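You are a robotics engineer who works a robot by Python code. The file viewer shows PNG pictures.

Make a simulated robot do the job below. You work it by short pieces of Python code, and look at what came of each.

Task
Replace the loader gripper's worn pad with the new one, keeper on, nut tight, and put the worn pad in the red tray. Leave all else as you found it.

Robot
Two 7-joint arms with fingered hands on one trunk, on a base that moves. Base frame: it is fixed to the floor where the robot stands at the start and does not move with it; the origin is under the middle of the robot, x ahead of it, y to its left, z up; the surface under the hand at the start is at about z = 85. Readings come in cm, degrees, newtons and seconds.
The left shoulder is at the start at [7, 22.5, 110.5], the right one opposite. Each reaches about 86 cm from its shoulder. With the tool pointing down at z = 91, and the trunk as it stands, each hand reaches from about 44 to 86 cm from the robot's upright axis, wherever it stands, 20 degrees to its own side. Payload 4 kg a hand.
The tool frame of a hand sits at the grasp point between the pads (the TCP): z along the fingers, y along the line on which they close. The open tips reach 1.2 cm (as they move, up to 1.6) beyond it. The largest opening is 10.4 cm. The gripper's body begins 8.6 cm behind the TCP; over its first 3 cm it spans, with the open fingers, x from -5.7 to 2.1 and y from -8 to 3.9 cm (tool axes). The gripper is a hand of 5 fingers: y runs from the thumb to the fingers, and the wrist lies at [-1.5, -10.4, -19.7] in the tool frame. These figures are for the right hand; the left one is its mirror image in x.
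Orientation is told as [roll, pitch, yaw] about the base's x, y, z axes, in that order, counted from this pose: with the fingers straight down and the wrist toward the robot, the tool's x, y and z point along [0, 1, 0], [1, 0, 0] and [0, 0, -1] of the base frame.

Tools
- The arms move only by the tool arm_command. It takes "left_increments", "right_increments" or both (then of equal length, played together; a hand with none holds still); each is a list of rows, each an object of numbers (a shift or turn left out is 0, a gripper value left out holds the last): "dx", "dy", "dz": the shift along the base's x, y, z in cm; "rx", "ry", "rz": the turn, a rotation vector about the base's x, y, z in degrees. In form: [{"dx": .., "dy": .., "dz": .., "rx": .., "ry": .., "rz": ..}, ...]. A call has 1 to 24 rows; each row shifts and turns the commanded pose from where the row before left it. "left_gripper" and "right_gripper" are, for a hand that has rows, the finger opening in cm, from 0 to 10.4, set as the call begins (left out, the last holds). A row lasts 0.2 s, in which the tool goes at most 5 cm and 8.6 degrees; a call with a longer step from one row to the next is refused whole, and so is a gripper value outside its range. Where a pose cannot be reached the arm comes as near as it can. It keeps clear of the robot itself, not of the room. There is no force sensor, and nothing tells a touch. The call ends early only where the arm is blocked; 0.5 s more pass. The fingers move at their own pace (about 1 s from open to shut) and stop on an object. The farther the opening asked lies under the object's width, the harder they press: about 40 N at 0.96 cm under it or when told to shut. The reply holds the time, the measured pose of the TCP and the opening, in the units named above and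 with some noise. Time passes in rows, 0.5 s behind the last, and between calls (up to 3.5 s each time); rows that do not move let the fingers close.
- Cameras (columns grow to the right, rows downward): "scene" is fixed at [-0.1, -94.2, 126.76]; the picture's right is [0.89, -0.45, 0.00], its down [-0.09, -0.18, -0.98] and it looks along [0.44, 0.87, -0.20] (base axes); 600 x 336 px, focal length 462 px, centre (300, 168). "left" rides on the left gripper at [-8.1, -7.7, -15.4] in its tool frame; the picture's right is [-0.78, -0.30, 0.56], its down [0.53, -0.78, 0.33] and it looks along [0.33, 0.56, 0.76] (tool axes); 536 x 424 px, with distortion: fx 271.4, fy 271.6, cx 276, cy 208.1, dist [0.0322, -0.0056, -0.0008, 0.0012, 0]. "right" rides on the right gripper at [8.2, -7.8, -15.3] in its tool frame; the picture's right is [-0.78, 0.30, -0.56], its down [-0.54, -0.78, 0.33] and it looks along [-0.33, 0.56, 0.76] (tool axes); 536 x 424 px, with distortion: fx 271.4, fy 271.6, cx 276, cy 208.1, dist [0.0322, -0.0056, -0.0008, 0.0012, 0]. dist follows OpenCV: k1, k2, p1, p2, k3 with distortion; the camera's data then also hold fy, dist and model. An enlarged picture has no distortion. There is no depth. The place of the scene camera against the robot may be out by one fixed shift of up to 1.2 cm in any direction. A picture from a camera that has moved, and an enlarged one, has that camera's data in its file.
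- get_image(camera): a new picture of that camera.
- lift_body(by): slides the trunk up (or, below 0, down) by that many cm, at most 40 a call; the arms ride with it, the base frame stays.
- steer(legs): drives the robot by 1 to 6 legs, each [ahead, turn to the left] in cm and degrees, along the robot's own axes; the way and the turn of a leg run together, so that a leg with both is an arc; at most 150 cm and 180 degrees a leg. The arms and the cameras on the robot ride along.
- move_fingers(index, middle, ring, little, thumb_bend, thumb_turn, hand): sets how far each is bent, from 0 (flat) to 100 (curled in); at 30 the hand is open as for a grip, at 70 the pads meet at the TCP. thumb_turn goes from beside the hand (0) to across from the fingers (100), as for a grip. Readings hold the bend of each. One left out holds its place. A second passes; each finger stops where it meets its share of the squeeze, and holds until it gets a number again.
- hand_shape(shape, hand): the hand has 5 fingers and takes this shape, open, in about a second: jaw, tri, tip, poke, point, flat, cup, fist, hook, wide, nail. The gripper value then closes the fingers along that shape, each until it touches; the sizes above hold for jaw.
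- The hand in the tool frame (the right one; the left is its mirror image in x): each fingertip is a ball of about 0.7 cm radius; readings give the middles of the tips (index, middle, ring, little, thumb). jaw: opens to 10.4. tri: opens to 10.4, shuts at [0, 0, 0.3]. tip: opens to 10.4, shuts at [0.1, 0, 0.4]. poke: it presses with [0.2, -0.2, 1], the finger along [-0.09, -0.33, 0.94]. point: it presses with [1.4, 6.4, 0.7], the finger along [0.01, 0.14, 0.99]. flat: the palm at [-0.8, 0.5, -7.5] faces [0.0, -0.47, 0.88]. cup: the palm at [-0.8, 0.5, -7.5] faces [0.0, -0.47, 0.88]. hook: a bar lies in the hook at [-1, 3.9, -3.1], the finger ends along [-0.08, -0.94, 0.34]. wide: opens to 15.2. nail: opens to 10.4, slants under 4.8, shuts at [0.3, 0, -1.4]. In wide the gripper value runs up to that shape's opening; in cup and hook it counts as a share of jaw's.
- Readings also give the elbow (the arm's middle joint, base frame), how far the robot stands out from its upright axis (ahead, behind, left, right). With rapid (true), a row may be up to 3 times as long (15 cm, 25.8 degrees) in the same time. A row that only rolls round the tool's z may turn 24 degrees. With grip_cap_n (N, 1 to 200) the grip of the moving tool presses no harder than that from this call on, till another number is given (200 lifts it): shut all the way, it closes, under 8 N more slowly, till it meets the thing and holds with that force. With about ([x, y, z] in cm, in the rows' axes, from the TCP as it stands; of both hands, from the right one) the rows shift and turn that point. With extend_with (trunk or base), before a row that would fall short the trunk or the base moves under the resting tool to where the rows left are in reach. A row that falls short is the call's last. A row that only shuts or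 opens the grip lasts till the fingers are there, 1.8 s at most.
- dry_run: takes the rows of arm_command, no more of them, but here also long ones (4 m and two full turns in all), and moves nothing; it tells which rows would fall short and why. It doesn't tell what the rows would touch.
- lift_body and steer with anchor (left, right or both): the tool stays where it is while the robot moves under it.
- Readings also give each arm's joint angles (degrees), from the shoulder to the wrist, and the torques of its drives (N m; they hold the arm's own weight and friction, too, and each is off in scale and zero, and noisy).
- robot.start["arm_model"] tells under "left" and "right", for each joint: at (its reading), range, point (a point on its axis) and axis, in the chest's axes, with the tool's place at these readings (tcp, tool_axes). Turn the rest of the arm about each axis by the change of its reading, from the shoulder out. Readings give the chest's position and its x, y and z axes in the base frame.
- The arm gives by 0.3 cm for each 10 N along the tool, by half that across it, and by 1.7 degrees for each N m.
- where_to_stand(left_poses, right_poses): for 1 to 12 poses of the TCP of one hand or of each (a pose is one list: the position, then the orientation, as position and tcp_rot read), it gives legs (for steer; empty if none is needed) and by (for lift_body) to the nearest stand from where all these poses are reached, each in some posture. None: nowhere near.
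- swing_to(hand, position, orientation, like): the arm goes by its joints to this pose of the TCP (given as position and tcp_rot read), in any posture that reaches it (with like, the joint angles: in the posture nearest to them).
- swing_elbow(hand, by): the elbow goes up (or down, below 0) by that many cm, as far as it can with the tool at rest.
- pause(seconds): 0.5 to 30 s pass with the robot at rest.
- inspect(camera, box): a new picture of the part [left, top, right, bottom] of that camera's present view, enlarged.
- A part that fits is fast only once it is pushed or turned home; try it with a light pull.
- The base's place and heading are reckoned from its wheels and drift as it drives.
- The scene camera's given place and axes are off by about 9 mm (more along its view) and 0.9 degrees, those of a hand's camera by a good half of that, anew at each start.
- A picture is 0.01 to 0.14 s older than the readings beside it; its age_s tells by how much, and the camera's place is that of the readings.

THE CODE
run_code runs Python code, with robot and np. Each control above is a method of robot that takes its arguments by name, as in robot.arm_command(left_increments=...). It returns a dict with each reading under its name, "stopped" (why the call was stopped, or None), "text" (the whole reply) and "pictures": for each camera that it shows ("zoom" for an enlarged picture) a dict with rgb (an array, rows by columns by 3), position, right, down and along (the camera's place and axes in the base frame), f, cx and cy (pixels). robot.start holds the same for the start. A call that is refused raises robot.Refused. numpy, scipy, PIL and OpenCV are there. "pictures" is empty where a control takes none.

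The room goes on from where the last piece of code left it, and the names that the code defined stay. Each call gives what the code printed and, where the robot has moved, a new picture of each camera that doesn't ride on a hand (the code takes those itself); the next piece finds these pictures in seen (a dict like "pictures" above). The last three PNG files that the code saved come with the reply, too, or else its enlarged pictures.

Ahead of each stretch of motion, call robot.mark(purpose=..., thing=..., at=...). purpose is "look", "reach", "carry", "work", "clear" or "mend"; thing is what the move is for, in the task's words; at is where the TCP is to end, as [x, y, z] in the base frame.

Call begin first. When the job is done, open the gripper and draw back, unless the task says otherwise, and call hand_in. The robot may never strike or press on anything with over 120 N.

Request:
begin()

```text
The code runs in /workdir/runs/start0.
t: 0.0
left_position: [46.01, 19.63, 110.2]
left_tcp_rot: [-0.1, -0.1, 0.0]
left_gripper_width: 10.37
left_shape: jaw
left_bend: [30.0, 30.0, 30.0, 30.0, 30.0, 97.0]
left_fingertips: [[-0.66, 5.81, 0.26], [1.06, 5.87, 0.41], [2.78, 6.02, -0.05], [4.27, 5.71, -1.87], [-0.03, -5.85, 0.24]]
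left_joint angles: [87.2, 45.6, -44.8, 121.8, 73.0, -115.2, 61.5]
left_joint torques: [8.39, 0.51, 4.81, -0.18, -0.56, 0.26, 0.19]
left_elbow: [30.83, 45.12, 110.64]
right_position: [49.21, -12.7, 116.48]
right_tcp_rot: [0.1, -0.1, 0.0]
right_gripper_width: 10.38
right_shape: jaw
right_bend: [30.0, 30.0, 30.0, 30.0, 30.0, 97.0]
right_fingertips: [[0.66, 5.76, 0.3], [-1.08, 5.96, 0.35], [-2.78, 5.93, 0.03], [-4.18, 5.74, -1.91], [-0.09, -5.93, 0.21]]
right_joint angles: [104.6, 33.9, -58.7, 106.1, -103.8, 112.1, -115.6]
right_joint torques: [14.67, -1.15, 5.58, -1.79, -0.85, -0.08, 0.17]
right_elbow: [33.96, -39.6, 118.72]
trunk travel left (down, up): [-60.0, 34.0]
robot x, y, heading: [-0.02, 0.11, 0.0]
stands out: [56.9, 27.0, 52.8, 47.1]
chest position: [0.05, 0.06, 110.42]
chest axes: [[1.0, 0.0, -0.0002], [0.0, 1.0, 0.0], [0.0002, 0.0, 1.0]]
at 0 s; pictures: scene
```

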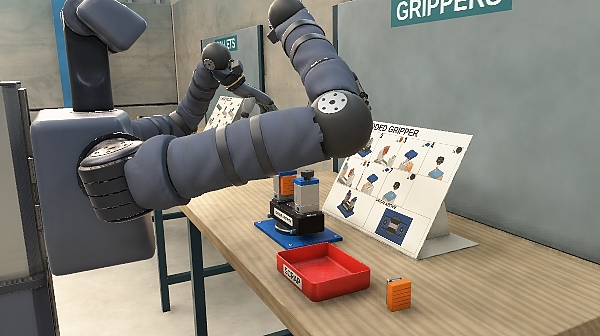

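```python
from PIL import Image
import cv2, json
def save(p,name,scale=1):
    im=Image.fromarray(p['rgb'].astype('uint8'))
    if scale!=1: im=im.resize((int(im.width*scale),int(im.height*scale)),Image.LANCZOS)
    im.save(name)
print(robot.start.keys())
r=robot.inspect(camera='scene',box=[320,110,490,270]); print(r['text']); save(r['pictures']['zoom'],'a.png')
print({k:(v if k!='rgb' else v.shape) for k,v in r['pictures']['zoom'].items()})
r=robot.get_image(camera='left'); save(r['pictures']['left'],'b.png',2);print({k:(v if k!='rgb' else v.shape) for k,v in r['pictures']['left'].items()})
r=robot.get_image(camera='right'); save(r['pictures']['right'],'c.png',2);print({k:(v if k!='rgb' else v.shape) for k,v in r['pictures']['right'].items()})
```

```text
dict_keys(['stopped', 'text', 't', 'left_position', 'left_tcp_rot', 'left_gripper_width', 'left_shape', 'left_bend', 'left_fingertips', 'left_joint angles', 'left_joint torques', 'left_elbow', 'right_position', 'right_tcp_rot', 'right_gripper_width', 'right_shape', 'right_bend', 'right_fingertips', 'right_joint angles', 'right_joint torques', 'right_elbow', 'trunk travel left (down, up)', 'robot x, y, heading', 'stands out', 'chest position', 'chest axes', 'pictures', 'arm_model'])
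2.10 times; it has an f, cx and cy of its own
{'position': array([-1.0000e-01, -9.4200e+01,  1.2676e+02]), 'right': array([ 0.892 , -0.4521,  0.    ]), 'down': array([-0.0909, -0.1793, -0.9796]), 'along': array([ 0.4429,  0.8738, -0.201 ]), 'f': 969.3, 'cx': 79.5, 'cy': 121.8, 'age_s': 0.022, 'rgb': (336, 600, 3)}
{'position': array([ 38.47,  11.51, 125.64]), 'right': array([-0.2957, -0.7764, -0.5567]), 'down': array([-0.7769,  0.5345, -0.3327]), 'along': array([ 0.5558,  0.3341, -0.7613]), 'f': 271.4, 'cx': 276.0, 'cy': 208.1, 'fy': 271.6, 'dist': array([ 0.0322, -0.0056, -0.0008,  0.0012,  0.    ]), 'model': 'radial', 'age_s': 0.025, 'rgb': (424, 536, 3)}
{'position': array([ 41.42,  -4.52, 131.75]), 'right': array([ 0.2975, -0.7763,  0.5557]), 'down': array([-0.7772, -0.535 , -0.3311]), 'along': array([ 0.5544, -0.3333, -0.7626]), 'f': 271.4, 'cx': 276.0, 'cy': 208.1, 'fy': 271.6, 'dist': array([ 0.0322, -0.0056, -0.0008,  0.0012,  0.    ]), 'model': 'radial', 'age_s': 0.041, 'rgb': (424, 536, 3)}
at 0 s; pictures: a.png, b.png, c.png
```

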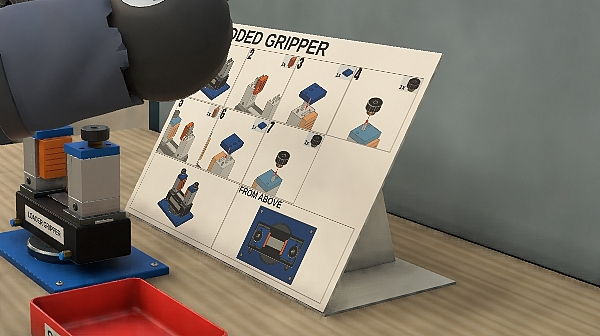

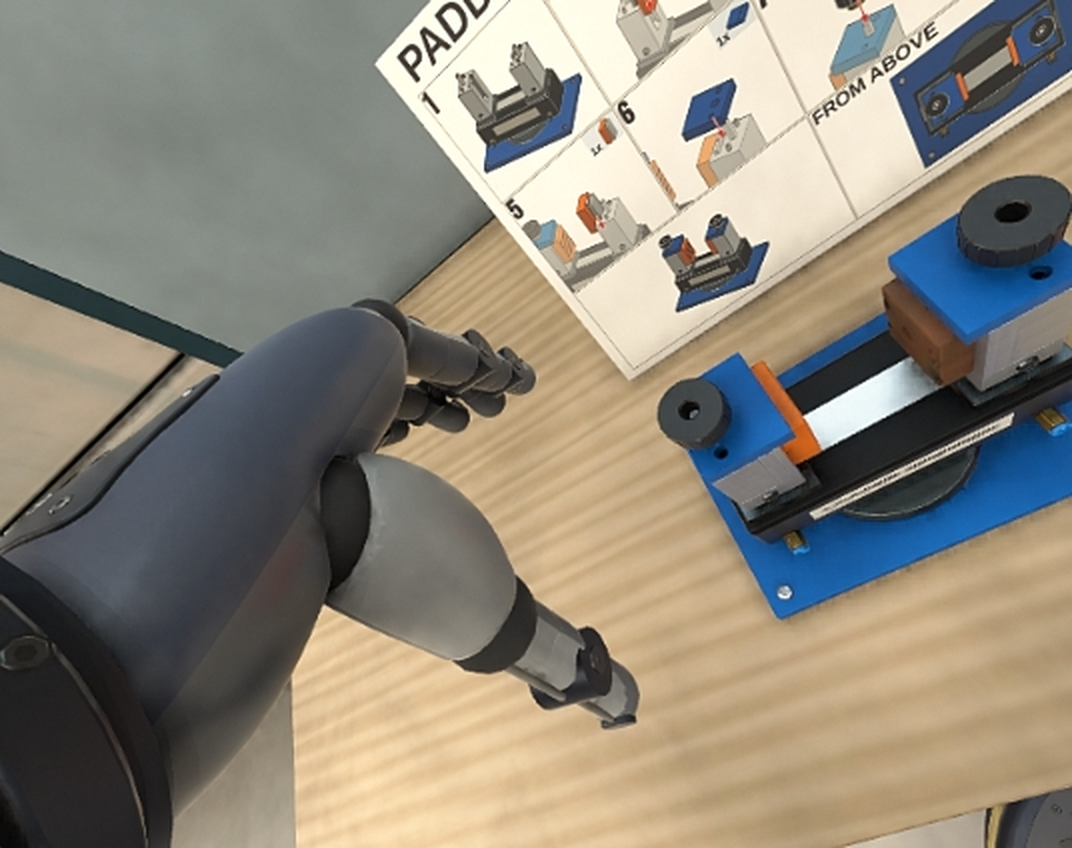

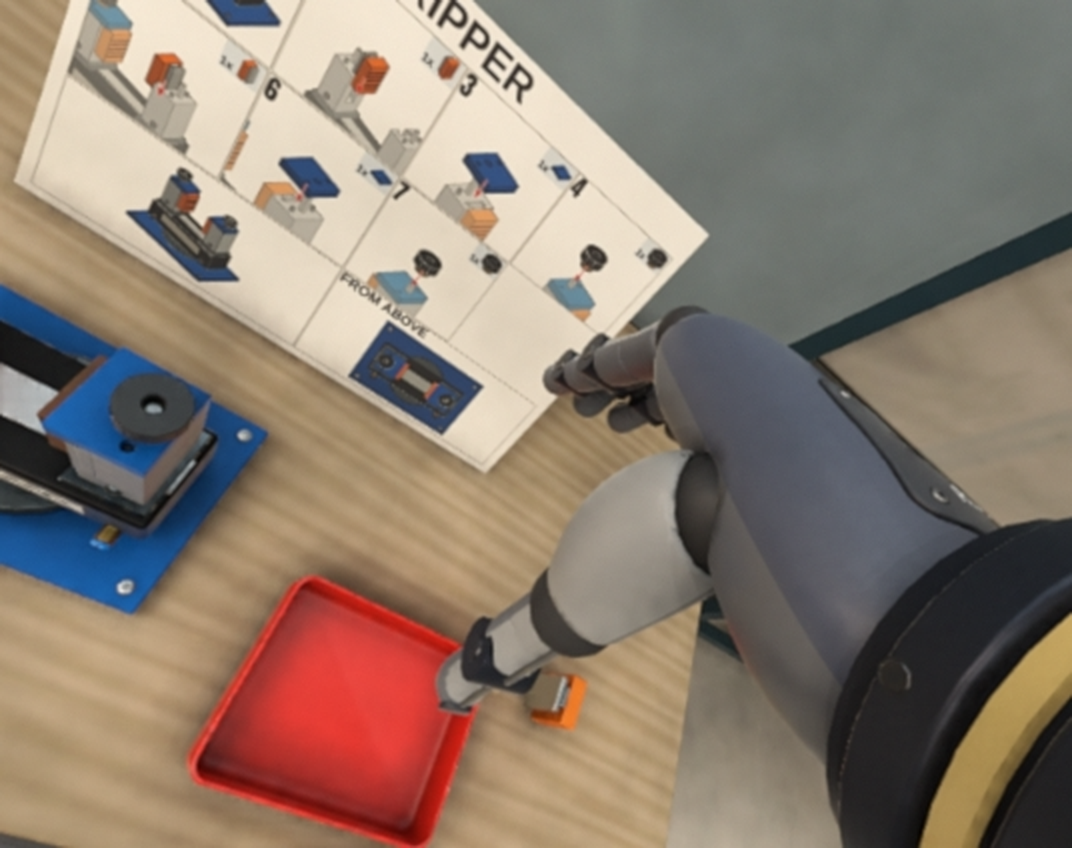

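```python
P={}
def zoom(cam,box,name,scale=1.5):
    r=robot.inspect(camera=cam,box=box); p=r['pictures']['zoom']; P[name]=p; save(p,name+'.png',scale); return p
zoom('scene',[335,125,445,215],'z1',2)
zoom('right',[0,0,200,160],'z2',2)
zoom('right',[150,0,360,230],'z3',2)
```

```text
at 0 s; pictures: z1.png, z2.png, z3.png
```

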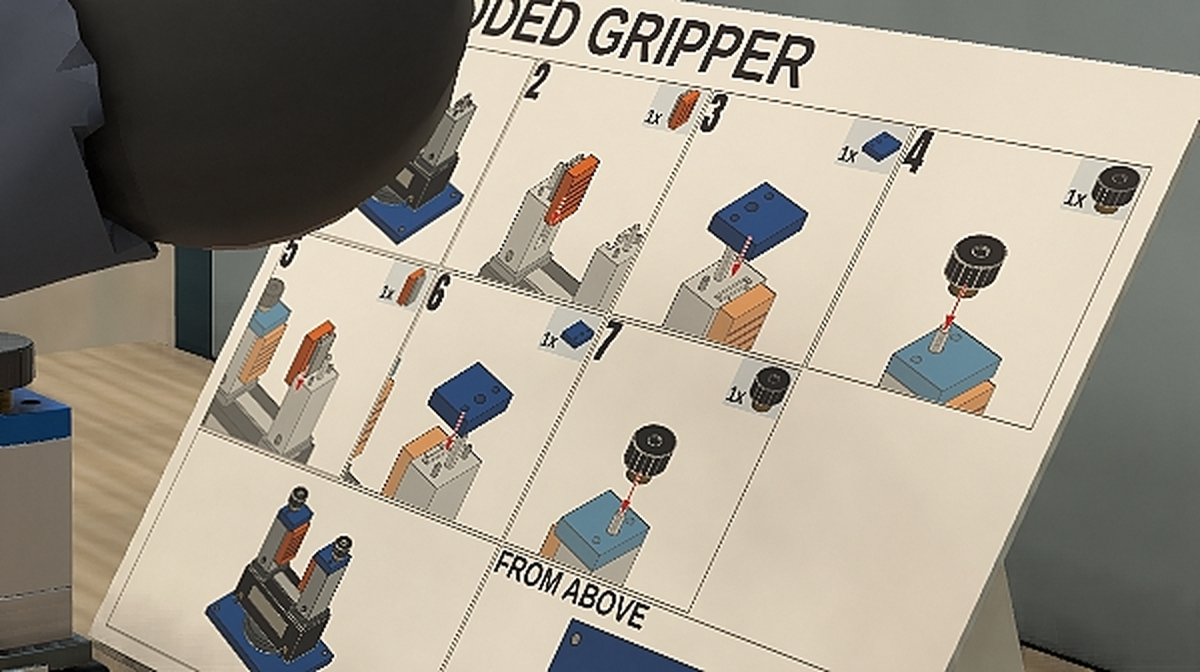

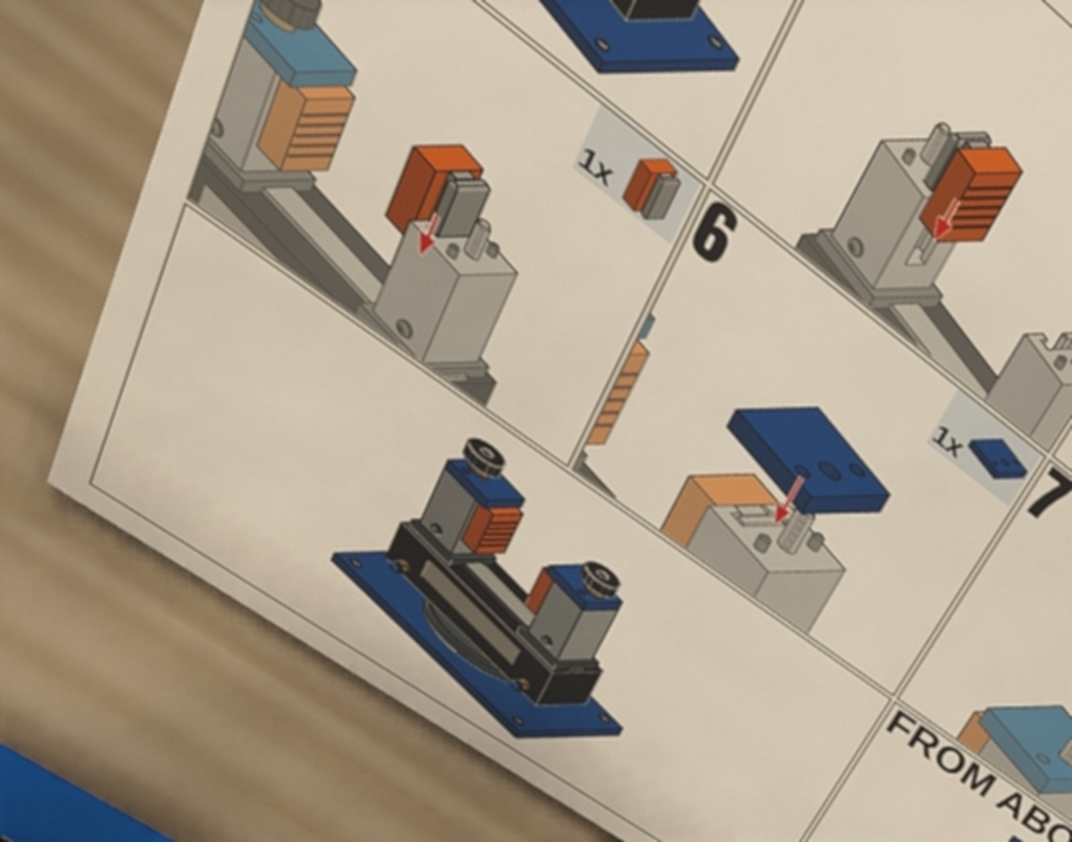

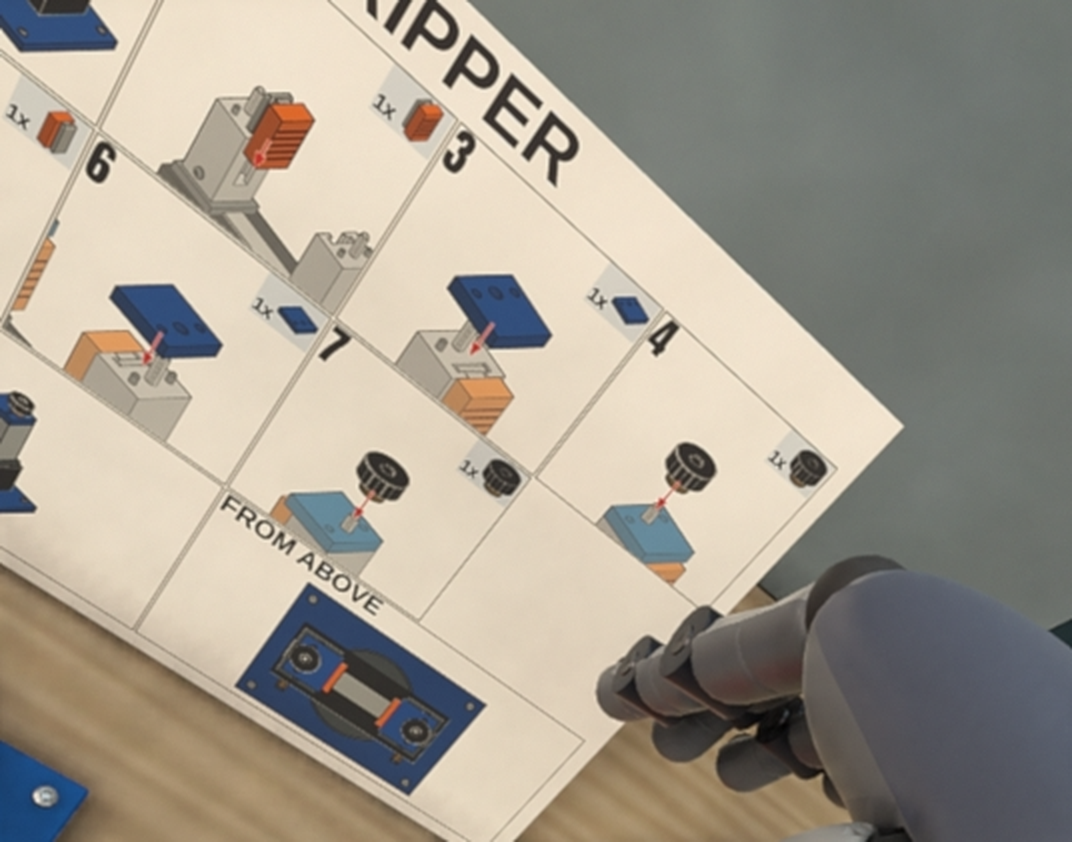

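```python
zoom('scene',[245,160,345,252],'z4',2.5)
zoom('left',[420,75,536,215],'z5',2)
zoom('scene',[370,265,430,320],'z6',2)
```

```text
at 0 s; pictures: z4.png, z5.png, z6.png
```

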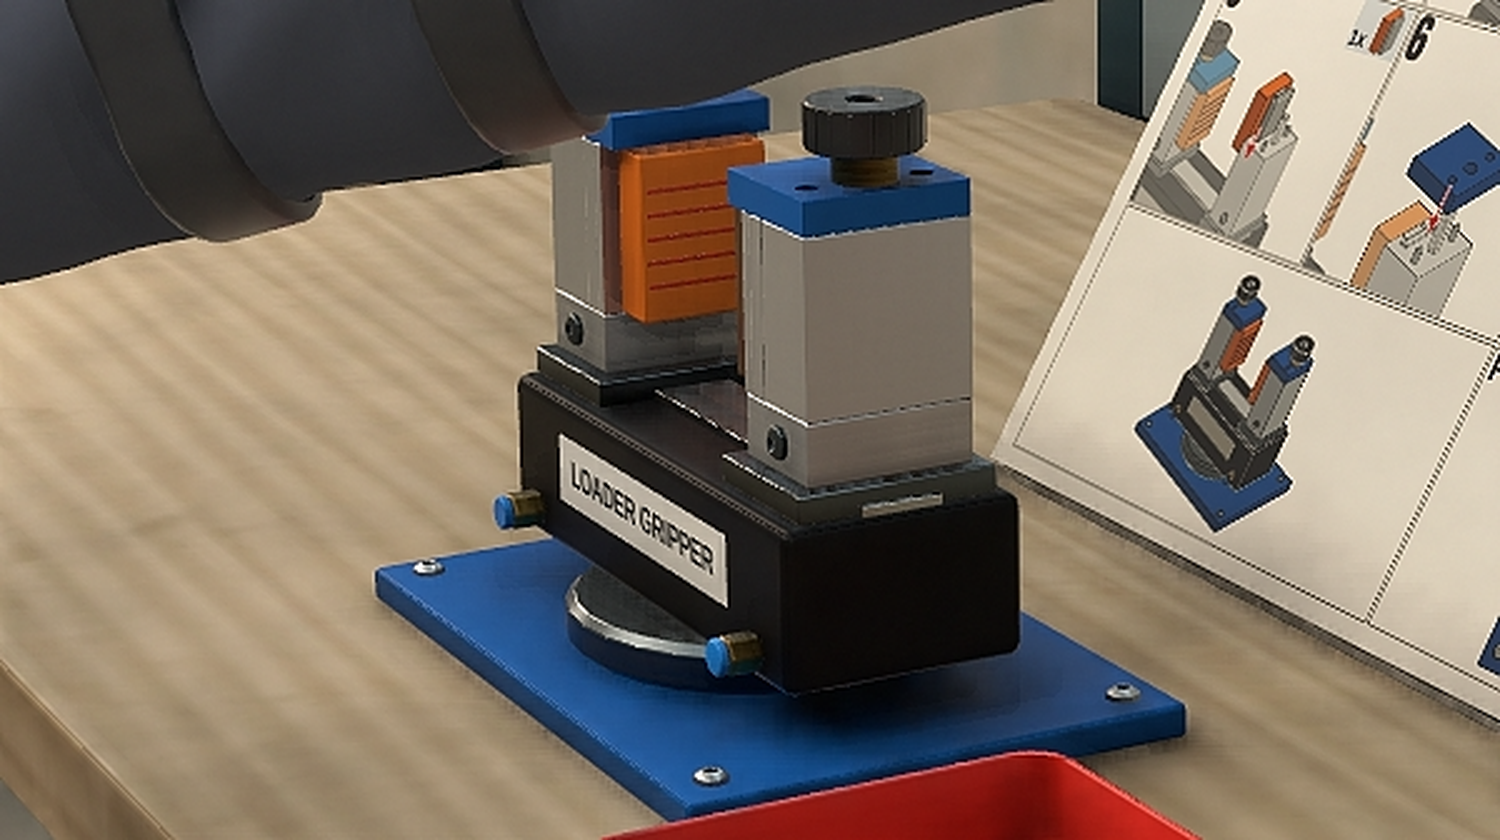

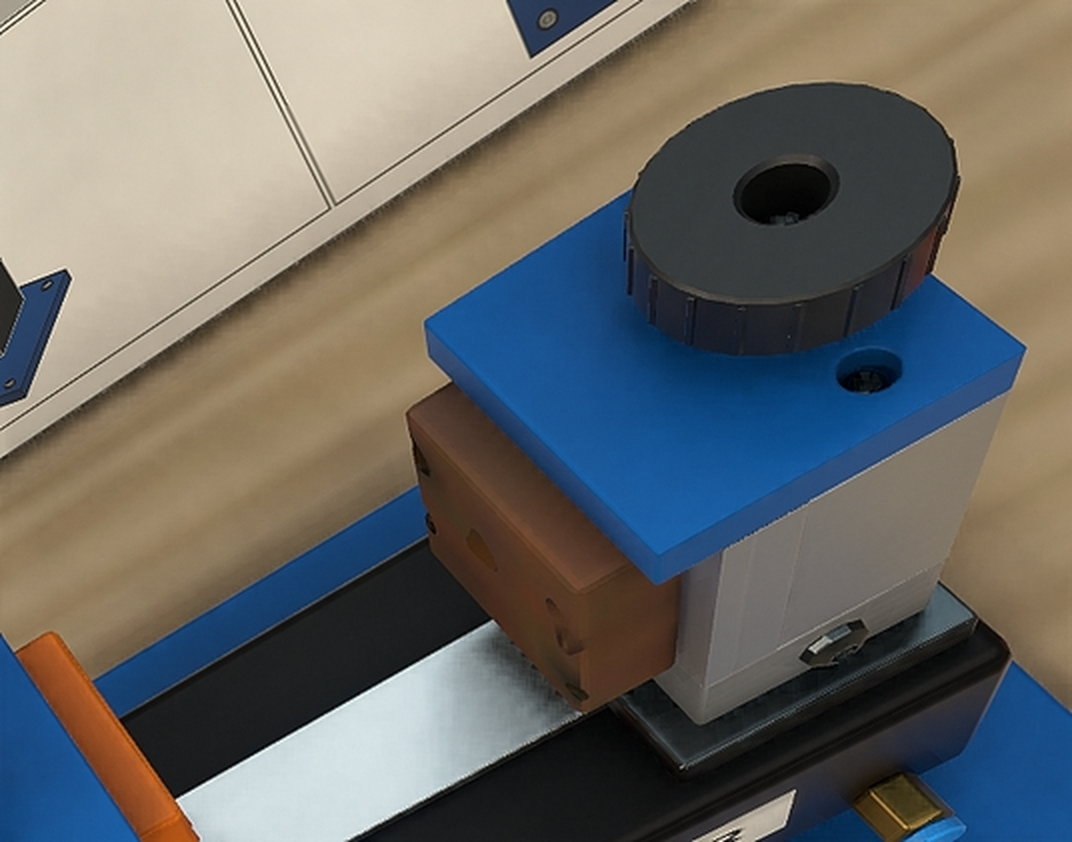

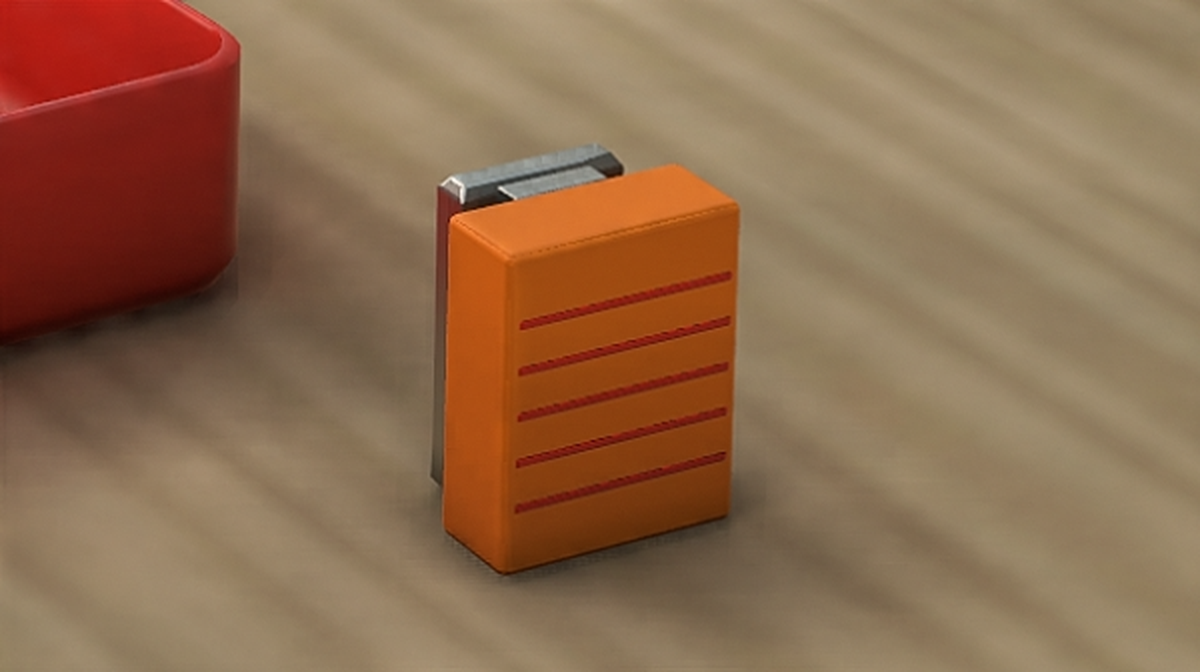

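```python
zoom('right',[0,160,140,310],'z7',2)
zoom('right',[235,310,325,385],'z8',2)
zoom('left',[320,150,536,320],'z9',2)
```

```text
at 0 s; pictures: z7.png, z8.png, z9.png
```

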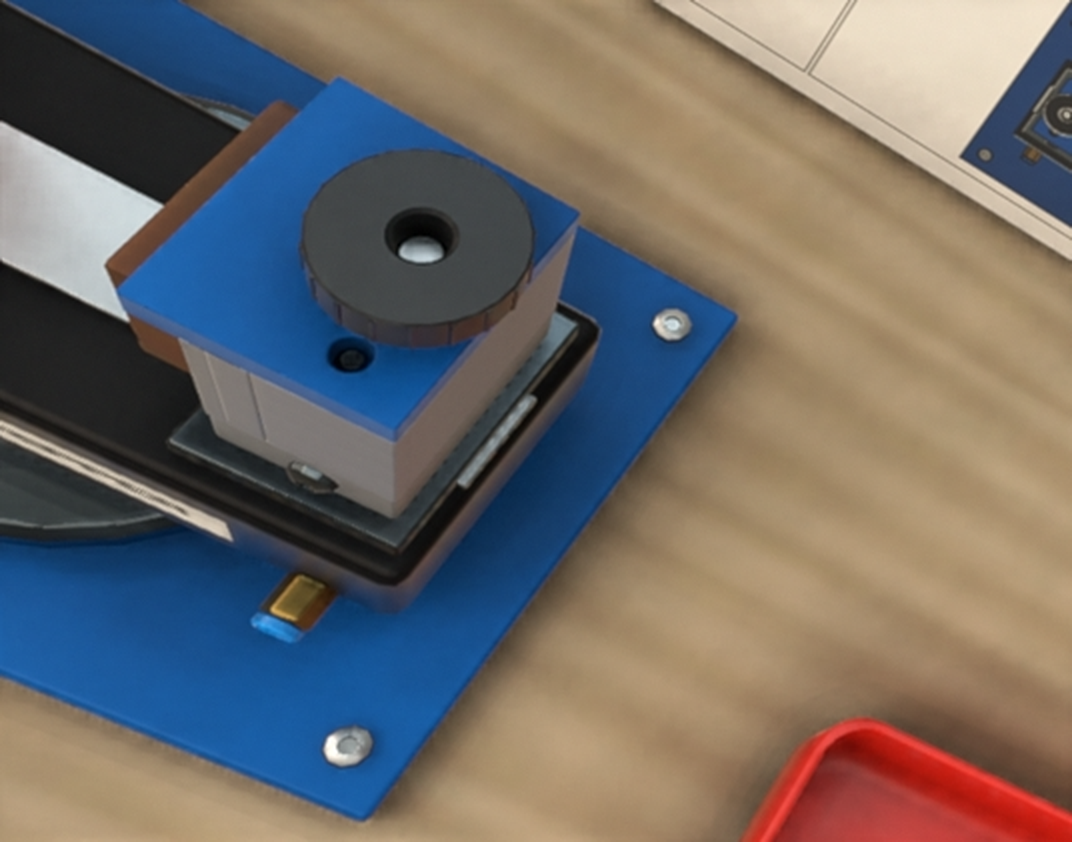

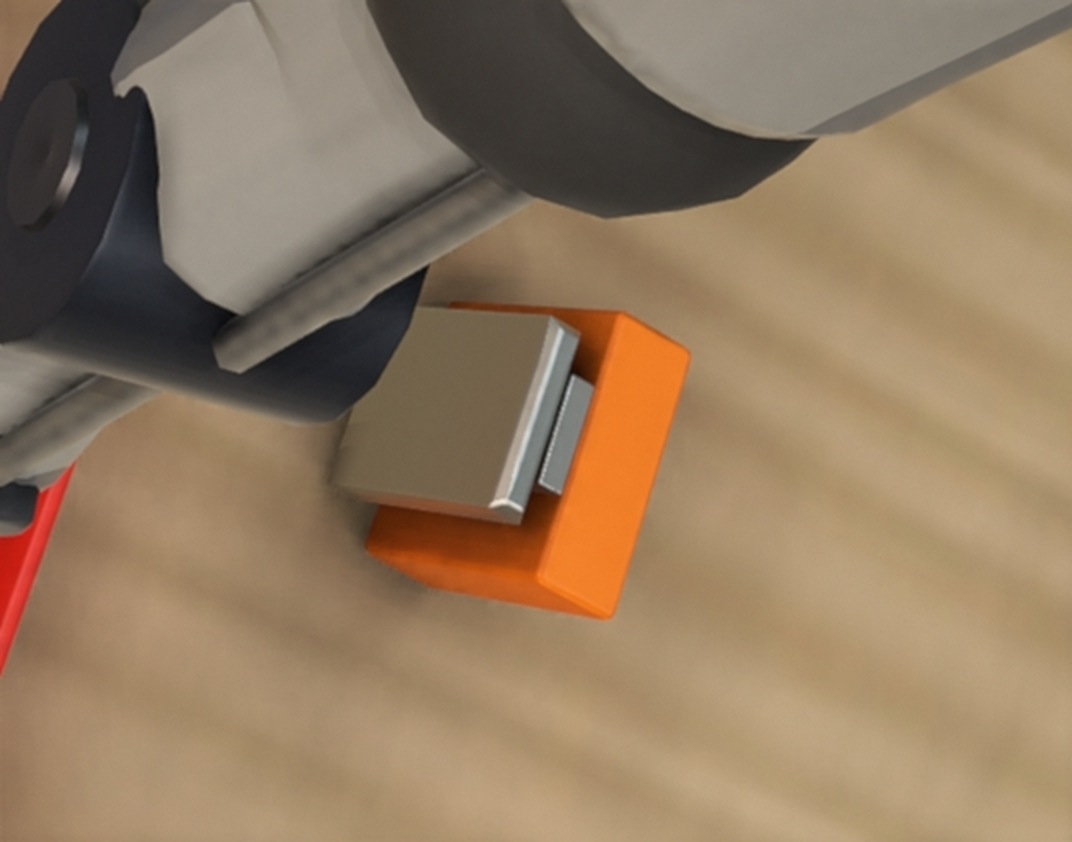

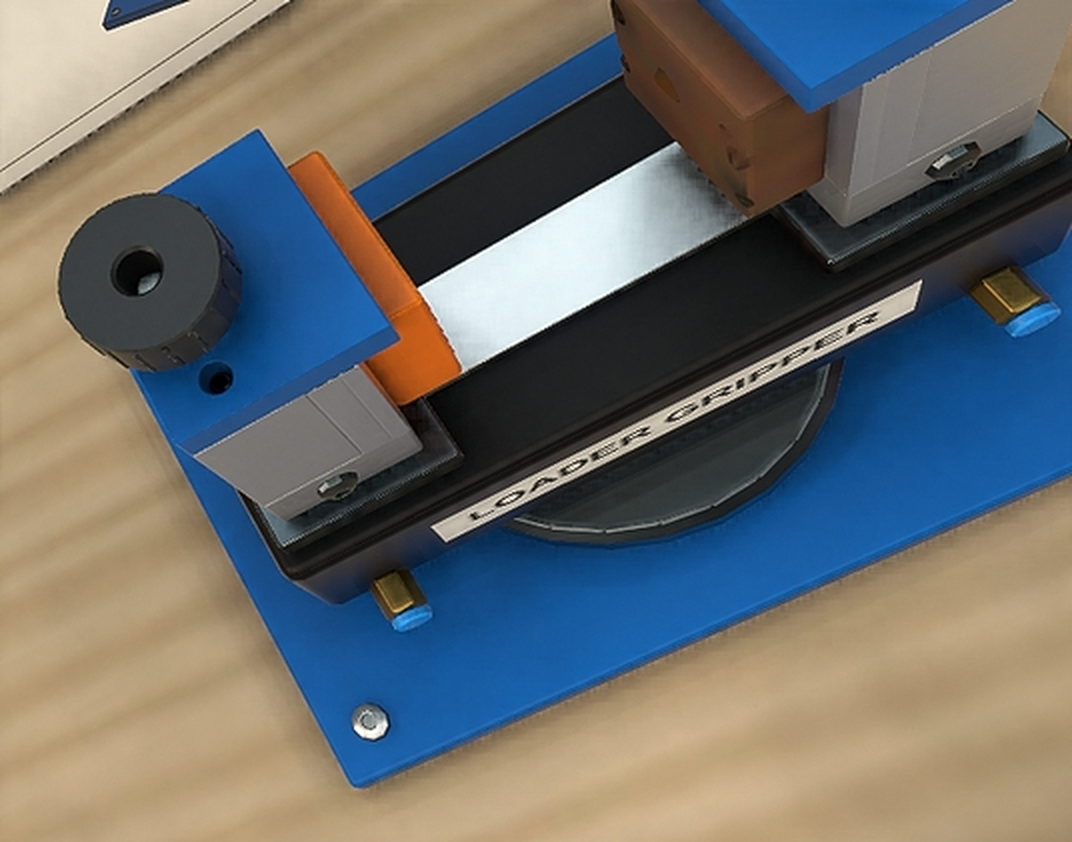

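```python
print(json.dumps(robot.start['arm_model'],default=lambda a:np.array(a).tolist()))
zoom('scene',[280,162,336,202],'z10',2.5)
zoom('scene',[265,232,425,320],'z11',2.5)
zoom('right',[60,20,150,90],'z12',2)
```

```text
{"left": {"at": [87.18, 45.57, -44.81, 121.77, 73.05, -115.17, 61.51], "range": [[-66.0, 170.0], [-23.0, 147.0], [-147.0, 147.0], [2.0, 144.0], [-164.0, 164.0], [-115.0, 115.0], [-172.0, 172.0]], "point": [[6.98, 15.5, 0.01], [6.98, 22.5, 0.01], [13.9, 29.57, -0.33], [31.13, 45.08, 0.25], [33.76, 37.88, 6.85], [35.63, 21.11, 19.49], [38.94, 21.11, 15.1]], "axis": [[0.0, -1.0, 0.0], [0.049, 0.0, 0.9988], [-0.6992, -0.7141, 0.0343], [0.4715, -0.4966, -0.7288], [-0.0888, 0.7955, -0.5994], [-0.7018, -0.477, -0.5291], [-0.6019, 0.0, 0.7985]], "slides": [false, false, false, false, false, false, false], "tcp": [46.08, 19.61, -0.23], "tool_axes": [[0.0, 1.0, 0.0], [1.0, 0.0, 0.0002], [0.0002, 0.0, -1.0]]}, "right": {"at": [104.65, 33.88, -58.68, 106.06, -103.76, 112.05, -115.63], "range": [[-66.0, 170.0], [-23.0, 147.0], [-147.0, 147.0], [2.0, 144.0], [-164.0, 164.0], [-115.0, 115.0], [-172.0, 172.0]], "point": [[6.98, -15.5, 0.01], [6.98, -22.5, 0.01], [14.93, -28.02, 2.09], [34.14, -39.48, 8.19], [36.8, -31.87, 14.3], [38.79, -14.25, 25.71], [42.1, -14.25, 21.31]], "axis": [[0.0, -1.0, 0.0], [0.253, 0.0, -0.9675], [0.8032, -0.5575, 0.21], [-0.4965, -0.4316, 0.7531], [0.0941, 0.8357, 0.541], [-0.72, 0.4324, -0.5428], [0.6019, -0.0001, -0.7985]], "slides": [false, false, false, false, false, false, false], "tcp": [49.23, -12.76, 5.98], "tool_axes": [[-0.0001, 1.0, -0.0002], [1.0, 0.0001, 0.0002], [0.0002, -0.0002, -1.0]]}}
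at 0 s; pictures: z10.png, z11.png, z12.png
```

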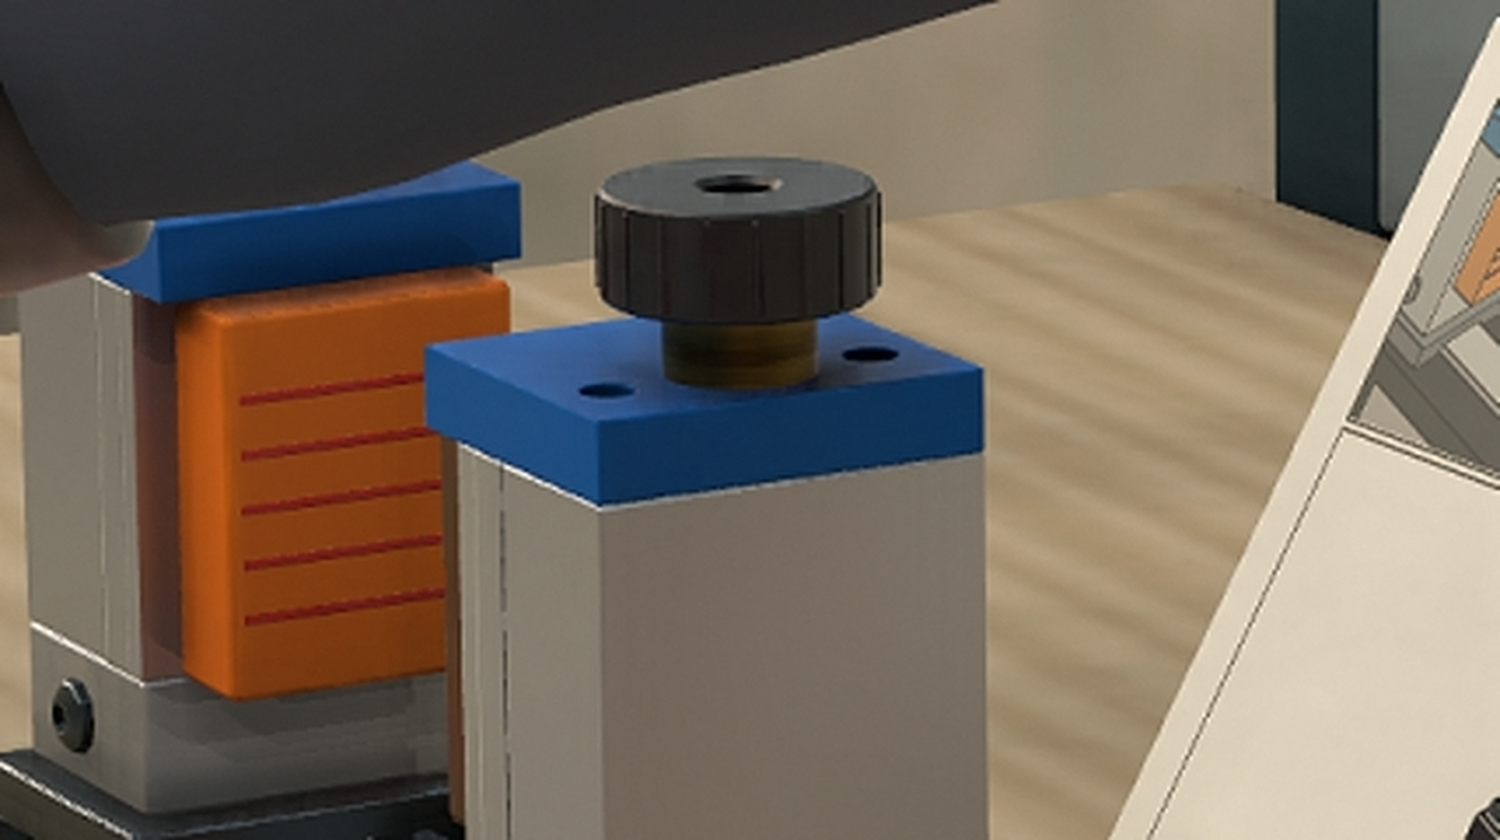

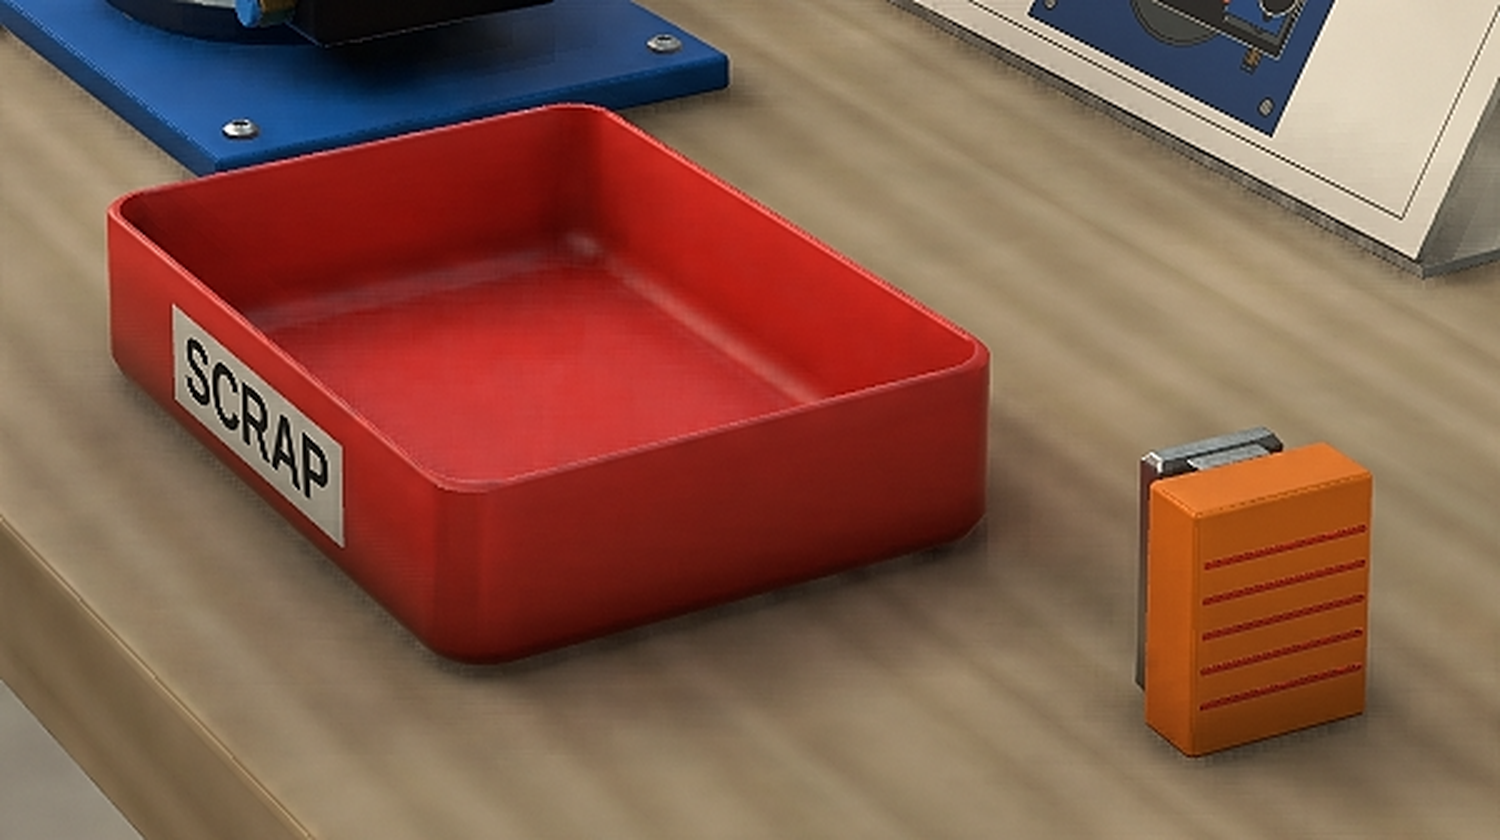

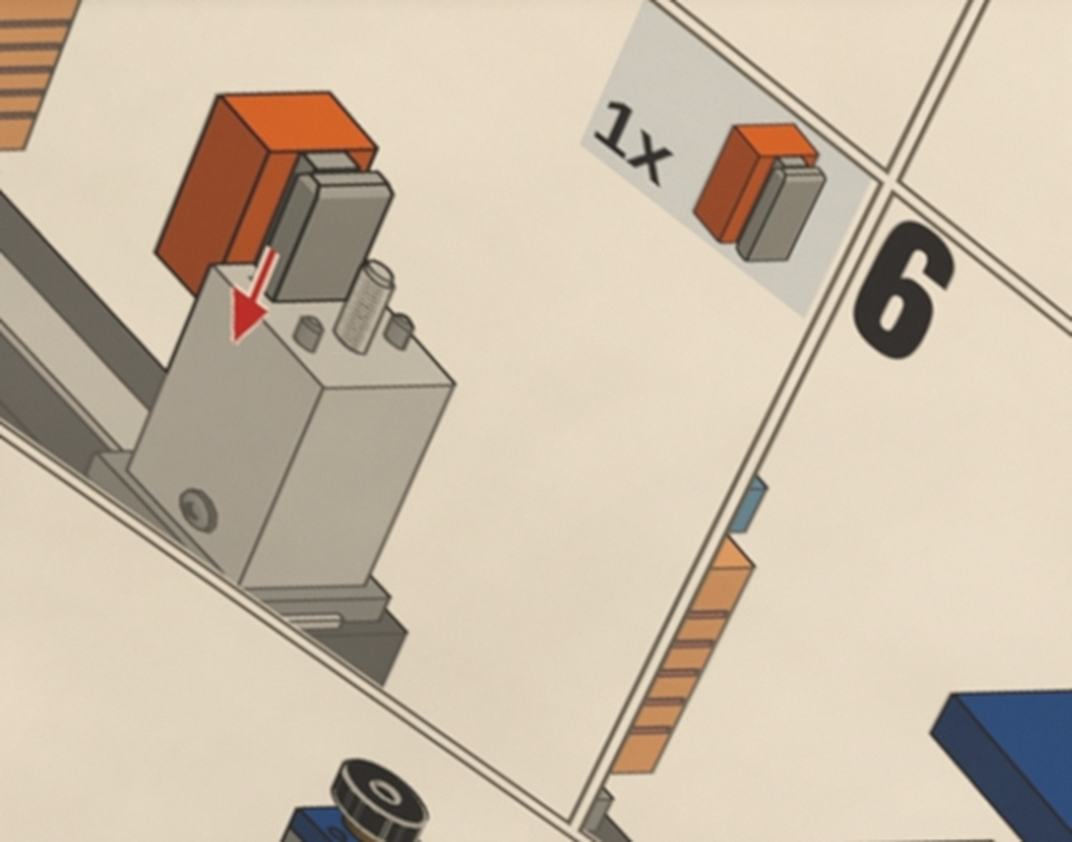

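```python
from scipy.spatial.transform import Rotation as Rot
from scipy.optimize import least_squares
np.set_printoptions(precision=2,suppress=True,linewidth=150)
SC={'z1':2,'z2':2,'z3':2,'z4':2.5,'z5':2,'z6':2,'z7':2,'z8':2,'z9':2,'z10':2.5,'z11':2.5,'z12':2}
def zoom(cam,box,name,scale=2):
    r=robot.inspect(camera=cam,box=box); p=r['pictures']['zoom']; p['cam']=cam; p['r']={k:v for k,v in r.items() if k!='pictures'}; P[name]=p; SC[name]=scale; save(p,name+'.png',scale); return p
def ray(name,u,v):
    p=P[name]; s=SC[name]; u=u/s; v=v/s
    if 'dist' in p and p['dist'] is not None:
        K=np.array([[p['f'],0,p['cx']],[0,p.get('fy',p['f']),p['cy']],[0,0,1]])
        x,y=cv2.undistortPoints(np.array([[[u,v]]],float),K,np.array(p['dist'],float))[0,0]
    else: x=(u-p['cx'])/p['f']; y=(v-p['cy'])/p['f']
    d=np.array(p['along'])+x*np.array(p['right'])+y*np.array(p['down'])
    return np.array(p['position'],float),d/np.linalg.norm(d)
def tri(obs):
    A=np.zeros((3,3));b=np.zeros(3);rs=[ray(*o) for o in obs]
    for o,d in rs:
        M=np.eye(3)-np.outer(d,d);A+=M;b+=M@o
    X=np.linalg.solve(A,b)
    return X,np.array([np.linalg.norm(np.cross(X-o,d)) for o,d in rs])
def onz(name,u,v,z):
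    o,d=ray(name,u,v); return o+d*(z-o[2])/d[2]
OBS={'kA':[('z10',599,420),('z7',394,429),('z5',1026,348)],
'kB':[('z10',983,367),('z7',579,214)],
'kC':[('z10',425,347),('z7',117,289),('z5',660,554)],
'kD':[('z7',338,76),('z5',425,321)],
'nut':[('z10',739,184),('z7',422,236),('z5',786,189)],
'pin1':[('z10',607,390),('z7',351,356),('z5',869,371)],
'wp1':[('z7',106,265),('z5',580,592)],'wp2':[('z7',279,100),('z5',407,413)],
's1':[('z4',711,774),('z7',347,746)],'s2':[('z4',1122,690),('z7',672,324)],'s3':[('z4',428,566),('z9',370,720)],
'np1':[('z6',512,259),('z8',611,617)],'np2':[('z6',739,205),('z8',690,354)],'np3':[('z6',676,164),('z8',622,313)],'np4':[('z6',450,217),('z8',538,577)],
'np4b':[('z6',443,529),('z8',366,547)],
'k2a':[('z10',158,225),('z9',398,338)],'k2b':[('z10',520,183),('z9',259,129)],
}
for k,o in OBS.items():
    X,e=tri(o); print(k,X,e, tri(o[1:])[0] if len(o)==3 else '')
```

```text
kA [ 47.89   0.22 101.62] [0.08 0.17 0.12] [ 47.89   0.22 101.5 ]
kB [ 52.52   0.02 101.77] [0.24 0.24] 
kC [ 47.89   4.46 101.6 ] [0.04 0.14 0.14] [ 47.96   4.45 101.41]
kD [ 52.63   4.44 101.55] [0.2 0.2] 
nut [ 50.23   1.38 103.84] [0.14 0.23 0.15] [ 50.23   1.39 103.65]
pin1 [ 48.62   1.42 101.63] [0.08 0.19 0.14] [ 48.63   1.42 101.47]
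wp1 [ 48.46   5.13 100.32] [0.15 0.15] 
wp2 [ 52.16   5.14 100.4 ] [0.19 0.19] 
s1 [44.46 -1.09 87.06] [0.16 0.16] 
s2 [56.51 -1.24 87.33] [0.39 0.39] 
s3 [44.6  17.71 87.18] [0.23 0.23] 
np1 [ 47.4  -34.82  90.26] [0.65 0.65] 
np2 [ 51.17 -35.11  90.31] [0.76 0.76] 
np3 [ 51.23 -33.67  90.35] [0.73 0.73] 
np4 [ 47.45 -33.38  90.29] [0.62 0.62] 
np4b [ 47.49 -33.46  85.44] [0.61 0.61] 
k2a [ 47.75  11.71 101.7 ] [0.01 0.01] 
k2b [ 52.72  11.67 101.77] [0.03 0.03]
at 0 s; pictures: none, as the robot has not moved
```

```python
AM=robot.start['arm_model']
R0=np.array([[0,1,0],[1,0,0],[0,0,-1]],float).T
def rpy2R(rpy): return Rot.from_euler('xyz',rpy,degrees=True).as_matrix()@R0
def R2rpy(R): return Rot.from_matrix(R@R0.T).as_euler('xyz',degrees=True)
def rodr(a,t):
    K=np.array([[0,-a[2],a[1]],[a[2],0,-a[0]],[-a[1],a[0],0]]);return np.eye(3)+np.sin(t)*K+(1-np.cos(t))*K@K
def fk(h,q,chest=np.array([0.05,0.06,110.42])):
    m=AM[h]; R=np.eye(3); t=np.zeros(3); pts=[];axs=[]
    for i in range(7):
        a=np.array(m['axis'][i],float);a/=np.linalg.norm(a);p=np.array(m['point'][i],float)
        pts.append(R@p+t+chest);axs.append(R@a)
        Ri=rodr(a,np.radians(q[i]-m['at'][i])); t=R@(p-Ri@p)+t; R=R@Ri
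    return R@np.array(m['tcp'])+t+chest, R@np.array(m['tool_axes']).T, np.array(pts),np.array(axs)
def ik(h,pos,R,q0,chest,margin=3,it=60,center=0.02):
    lo,hi=np.array(AM[h]['range']).T; q=np.array(q0,float)
    for k in range(it):
        p,Rc,pts,axs=fk(h,q,chest)
        e=np.r_[(pos-p),20*Rot.from_matrix(R@Rc.T).as_rotvec()]
        J=np.vstack([np.cross(axs,p-pts).T,20*axs.T])
        s=(q-(lo+hi)/2)/((hi-lo)/2)
        g=-center*s**5*5
        Jp=J.T@np.linalg.inv(J@J.T+0.5*np.eye(6))
        dq=np.degrees(Jp@e+(np.eye(7)-Jp@J)@g)
        mx=np.abs(dq).max()
        if mx>10: dq*=10/mx
        q=np.clip(q+dq,lo+margin,hi-margin)
        if np.linalg.norm(e)<0.03 and k>8: break
    return q,np.linalg.norm(e)
def sweep(h,pos,lift,q0=None):
    ch=np.array([0.05,0.06,110.42+lift]); q=AM[h]['at'] if q0 is None else q0
    # follow from start
    p0=np.array(AM[h]['tcp'])+ch
    for s in np.linspace(0,1,12): q,e=ik(h,p0+(pos-p0)*s,rpy2R([0,0,0]),q,ch)
    out={0:(q,e)}
    for sg in (1,-1):
        qq=q
        for y in range(10,300,10):
            qq,e=ik(h,pos,rpy2R([0,0,sg*y]),qq,ch)
            if e>0.3: break
            out[sg*y]=(qq,e)
    return out
for h,pos in (('right',[50.25,1.4,103.4]),('left',[50.25,1.4,103.4]),('right',[49.3,-34.2,89.5])):
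  for lift in (0,10,20,30):
    o=sweep(h,np.array(pos),lift); ks=sorted(o)
    print(h,pos,lift,ks[0],ks[-1],o[ks[0]][0].round(),o[0][0].round(),o[ks[-1]][0].round(),round(o[0][1],2))
```

```text
right [50.25, 1.4, 103.4] 0 -90 60 [ 126.  -10. -118.   67.  -60.  111.  -28.] [ 120.   18. -100.  106. -100.   81.  -90.] [ 104.   30.  -85.  101.  -85.   63. -165.] 0.0
right [50.25, 1.4, 103.4] 10 -120 60 [ 109.  -11. -118.   58.  -56.  112.   -0.] [ 109.   17. -105.  111. -113.   78.  -81.] [ 100.   31.  -97.  106.  -93.   50. -161.] 0.0
right [50.25, 1.4, 103.4] 20 -290 60 [ 115.   16. -137.  101.  -58.   13.  167.] [  97.   15. -111.  109. -128.   76.  -76.] [  96.   28. -111.  105. -105.   37. -155.] 0.0
right [50.25, 1.4, 103.4] 30 -290 60 [  51.   26.  -68.   94. -117.   58.  169.] [  84.   13. -115.  102. -141.   73.  -73.] [  88.   24. -119.   98. -118.   26. -147.] 0.0
left [50.25, 1.4, 103.4] 0 -160 100 [ 100.    8.  -83.   57.  131. -112.  -99.] [116.  23. -95. 109.  77. -85.  87.] [ 126.   -8. -121.   68.  125. -111.  158.] 0.0
left [50.25, 1.4, 103.4] 10 -180 100 [  94.    4.  -93.   56.  126. -112. -122.] [103.  23. -98. 114.  62. -84.  94.] [ 115.   -7. -121.   73.  117. -105.  166.] 0.0
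left [50.25, 1.4, 103.4] 20 -230 90 [  91.   -4. -107.   59.  107. -112. -168.] [  86.   23. -100.  113.   45.  -83.   96.] [  97.   -4. -113.   76.   95. -105.  166.] 0.0
left [50.25, 1.4, 103.4] 30 -220 90 [  76.   -7. -102.   46.   97. -109. -165.] [ 69.  22. -98. 105.  29. -80.  93.] [  74.   -2. -100.   69.   68. -111.  163.] 0.0
right [49.3, -34.2, 89.5] 0 -290 20 [ 90.  75. -92.  96. -60.  65. 124.] [  90.   81.  -92.  122. -118.   61. -131.] [  87.   83.  -89.  117. -102.   53. -162.] 0.0
right [49.3, -34.2, 89.5] 10 -290 20 [ 73.  72. -89.  93. -62.  55. 116.] [  75.   78.  -95.  118. -134.   50. -122.] [  74.   80.  -93.  113. -115.   39. -157.] 0.0
right [49.3, -34.2, 89.5] 20 -290 30 [ 58.  66. -84.  83. -61.  47. 106.] [  59.   71.  -93.  109. -150.   41. -112.] [  80.   71. -117.  101. -109.   18. -169.] 0.0
right [49.3, -34.2, 89.5] 30 0 40 [  33.   61.  -74.   94. -161.   35. -114.] [  33.   61.  -74.   94. -161.   35. -114.] [  82.   53. -143.   82. -132.   -9. -143.] 0.01
at 0 s; pictures: none, as the robot has not moved
```

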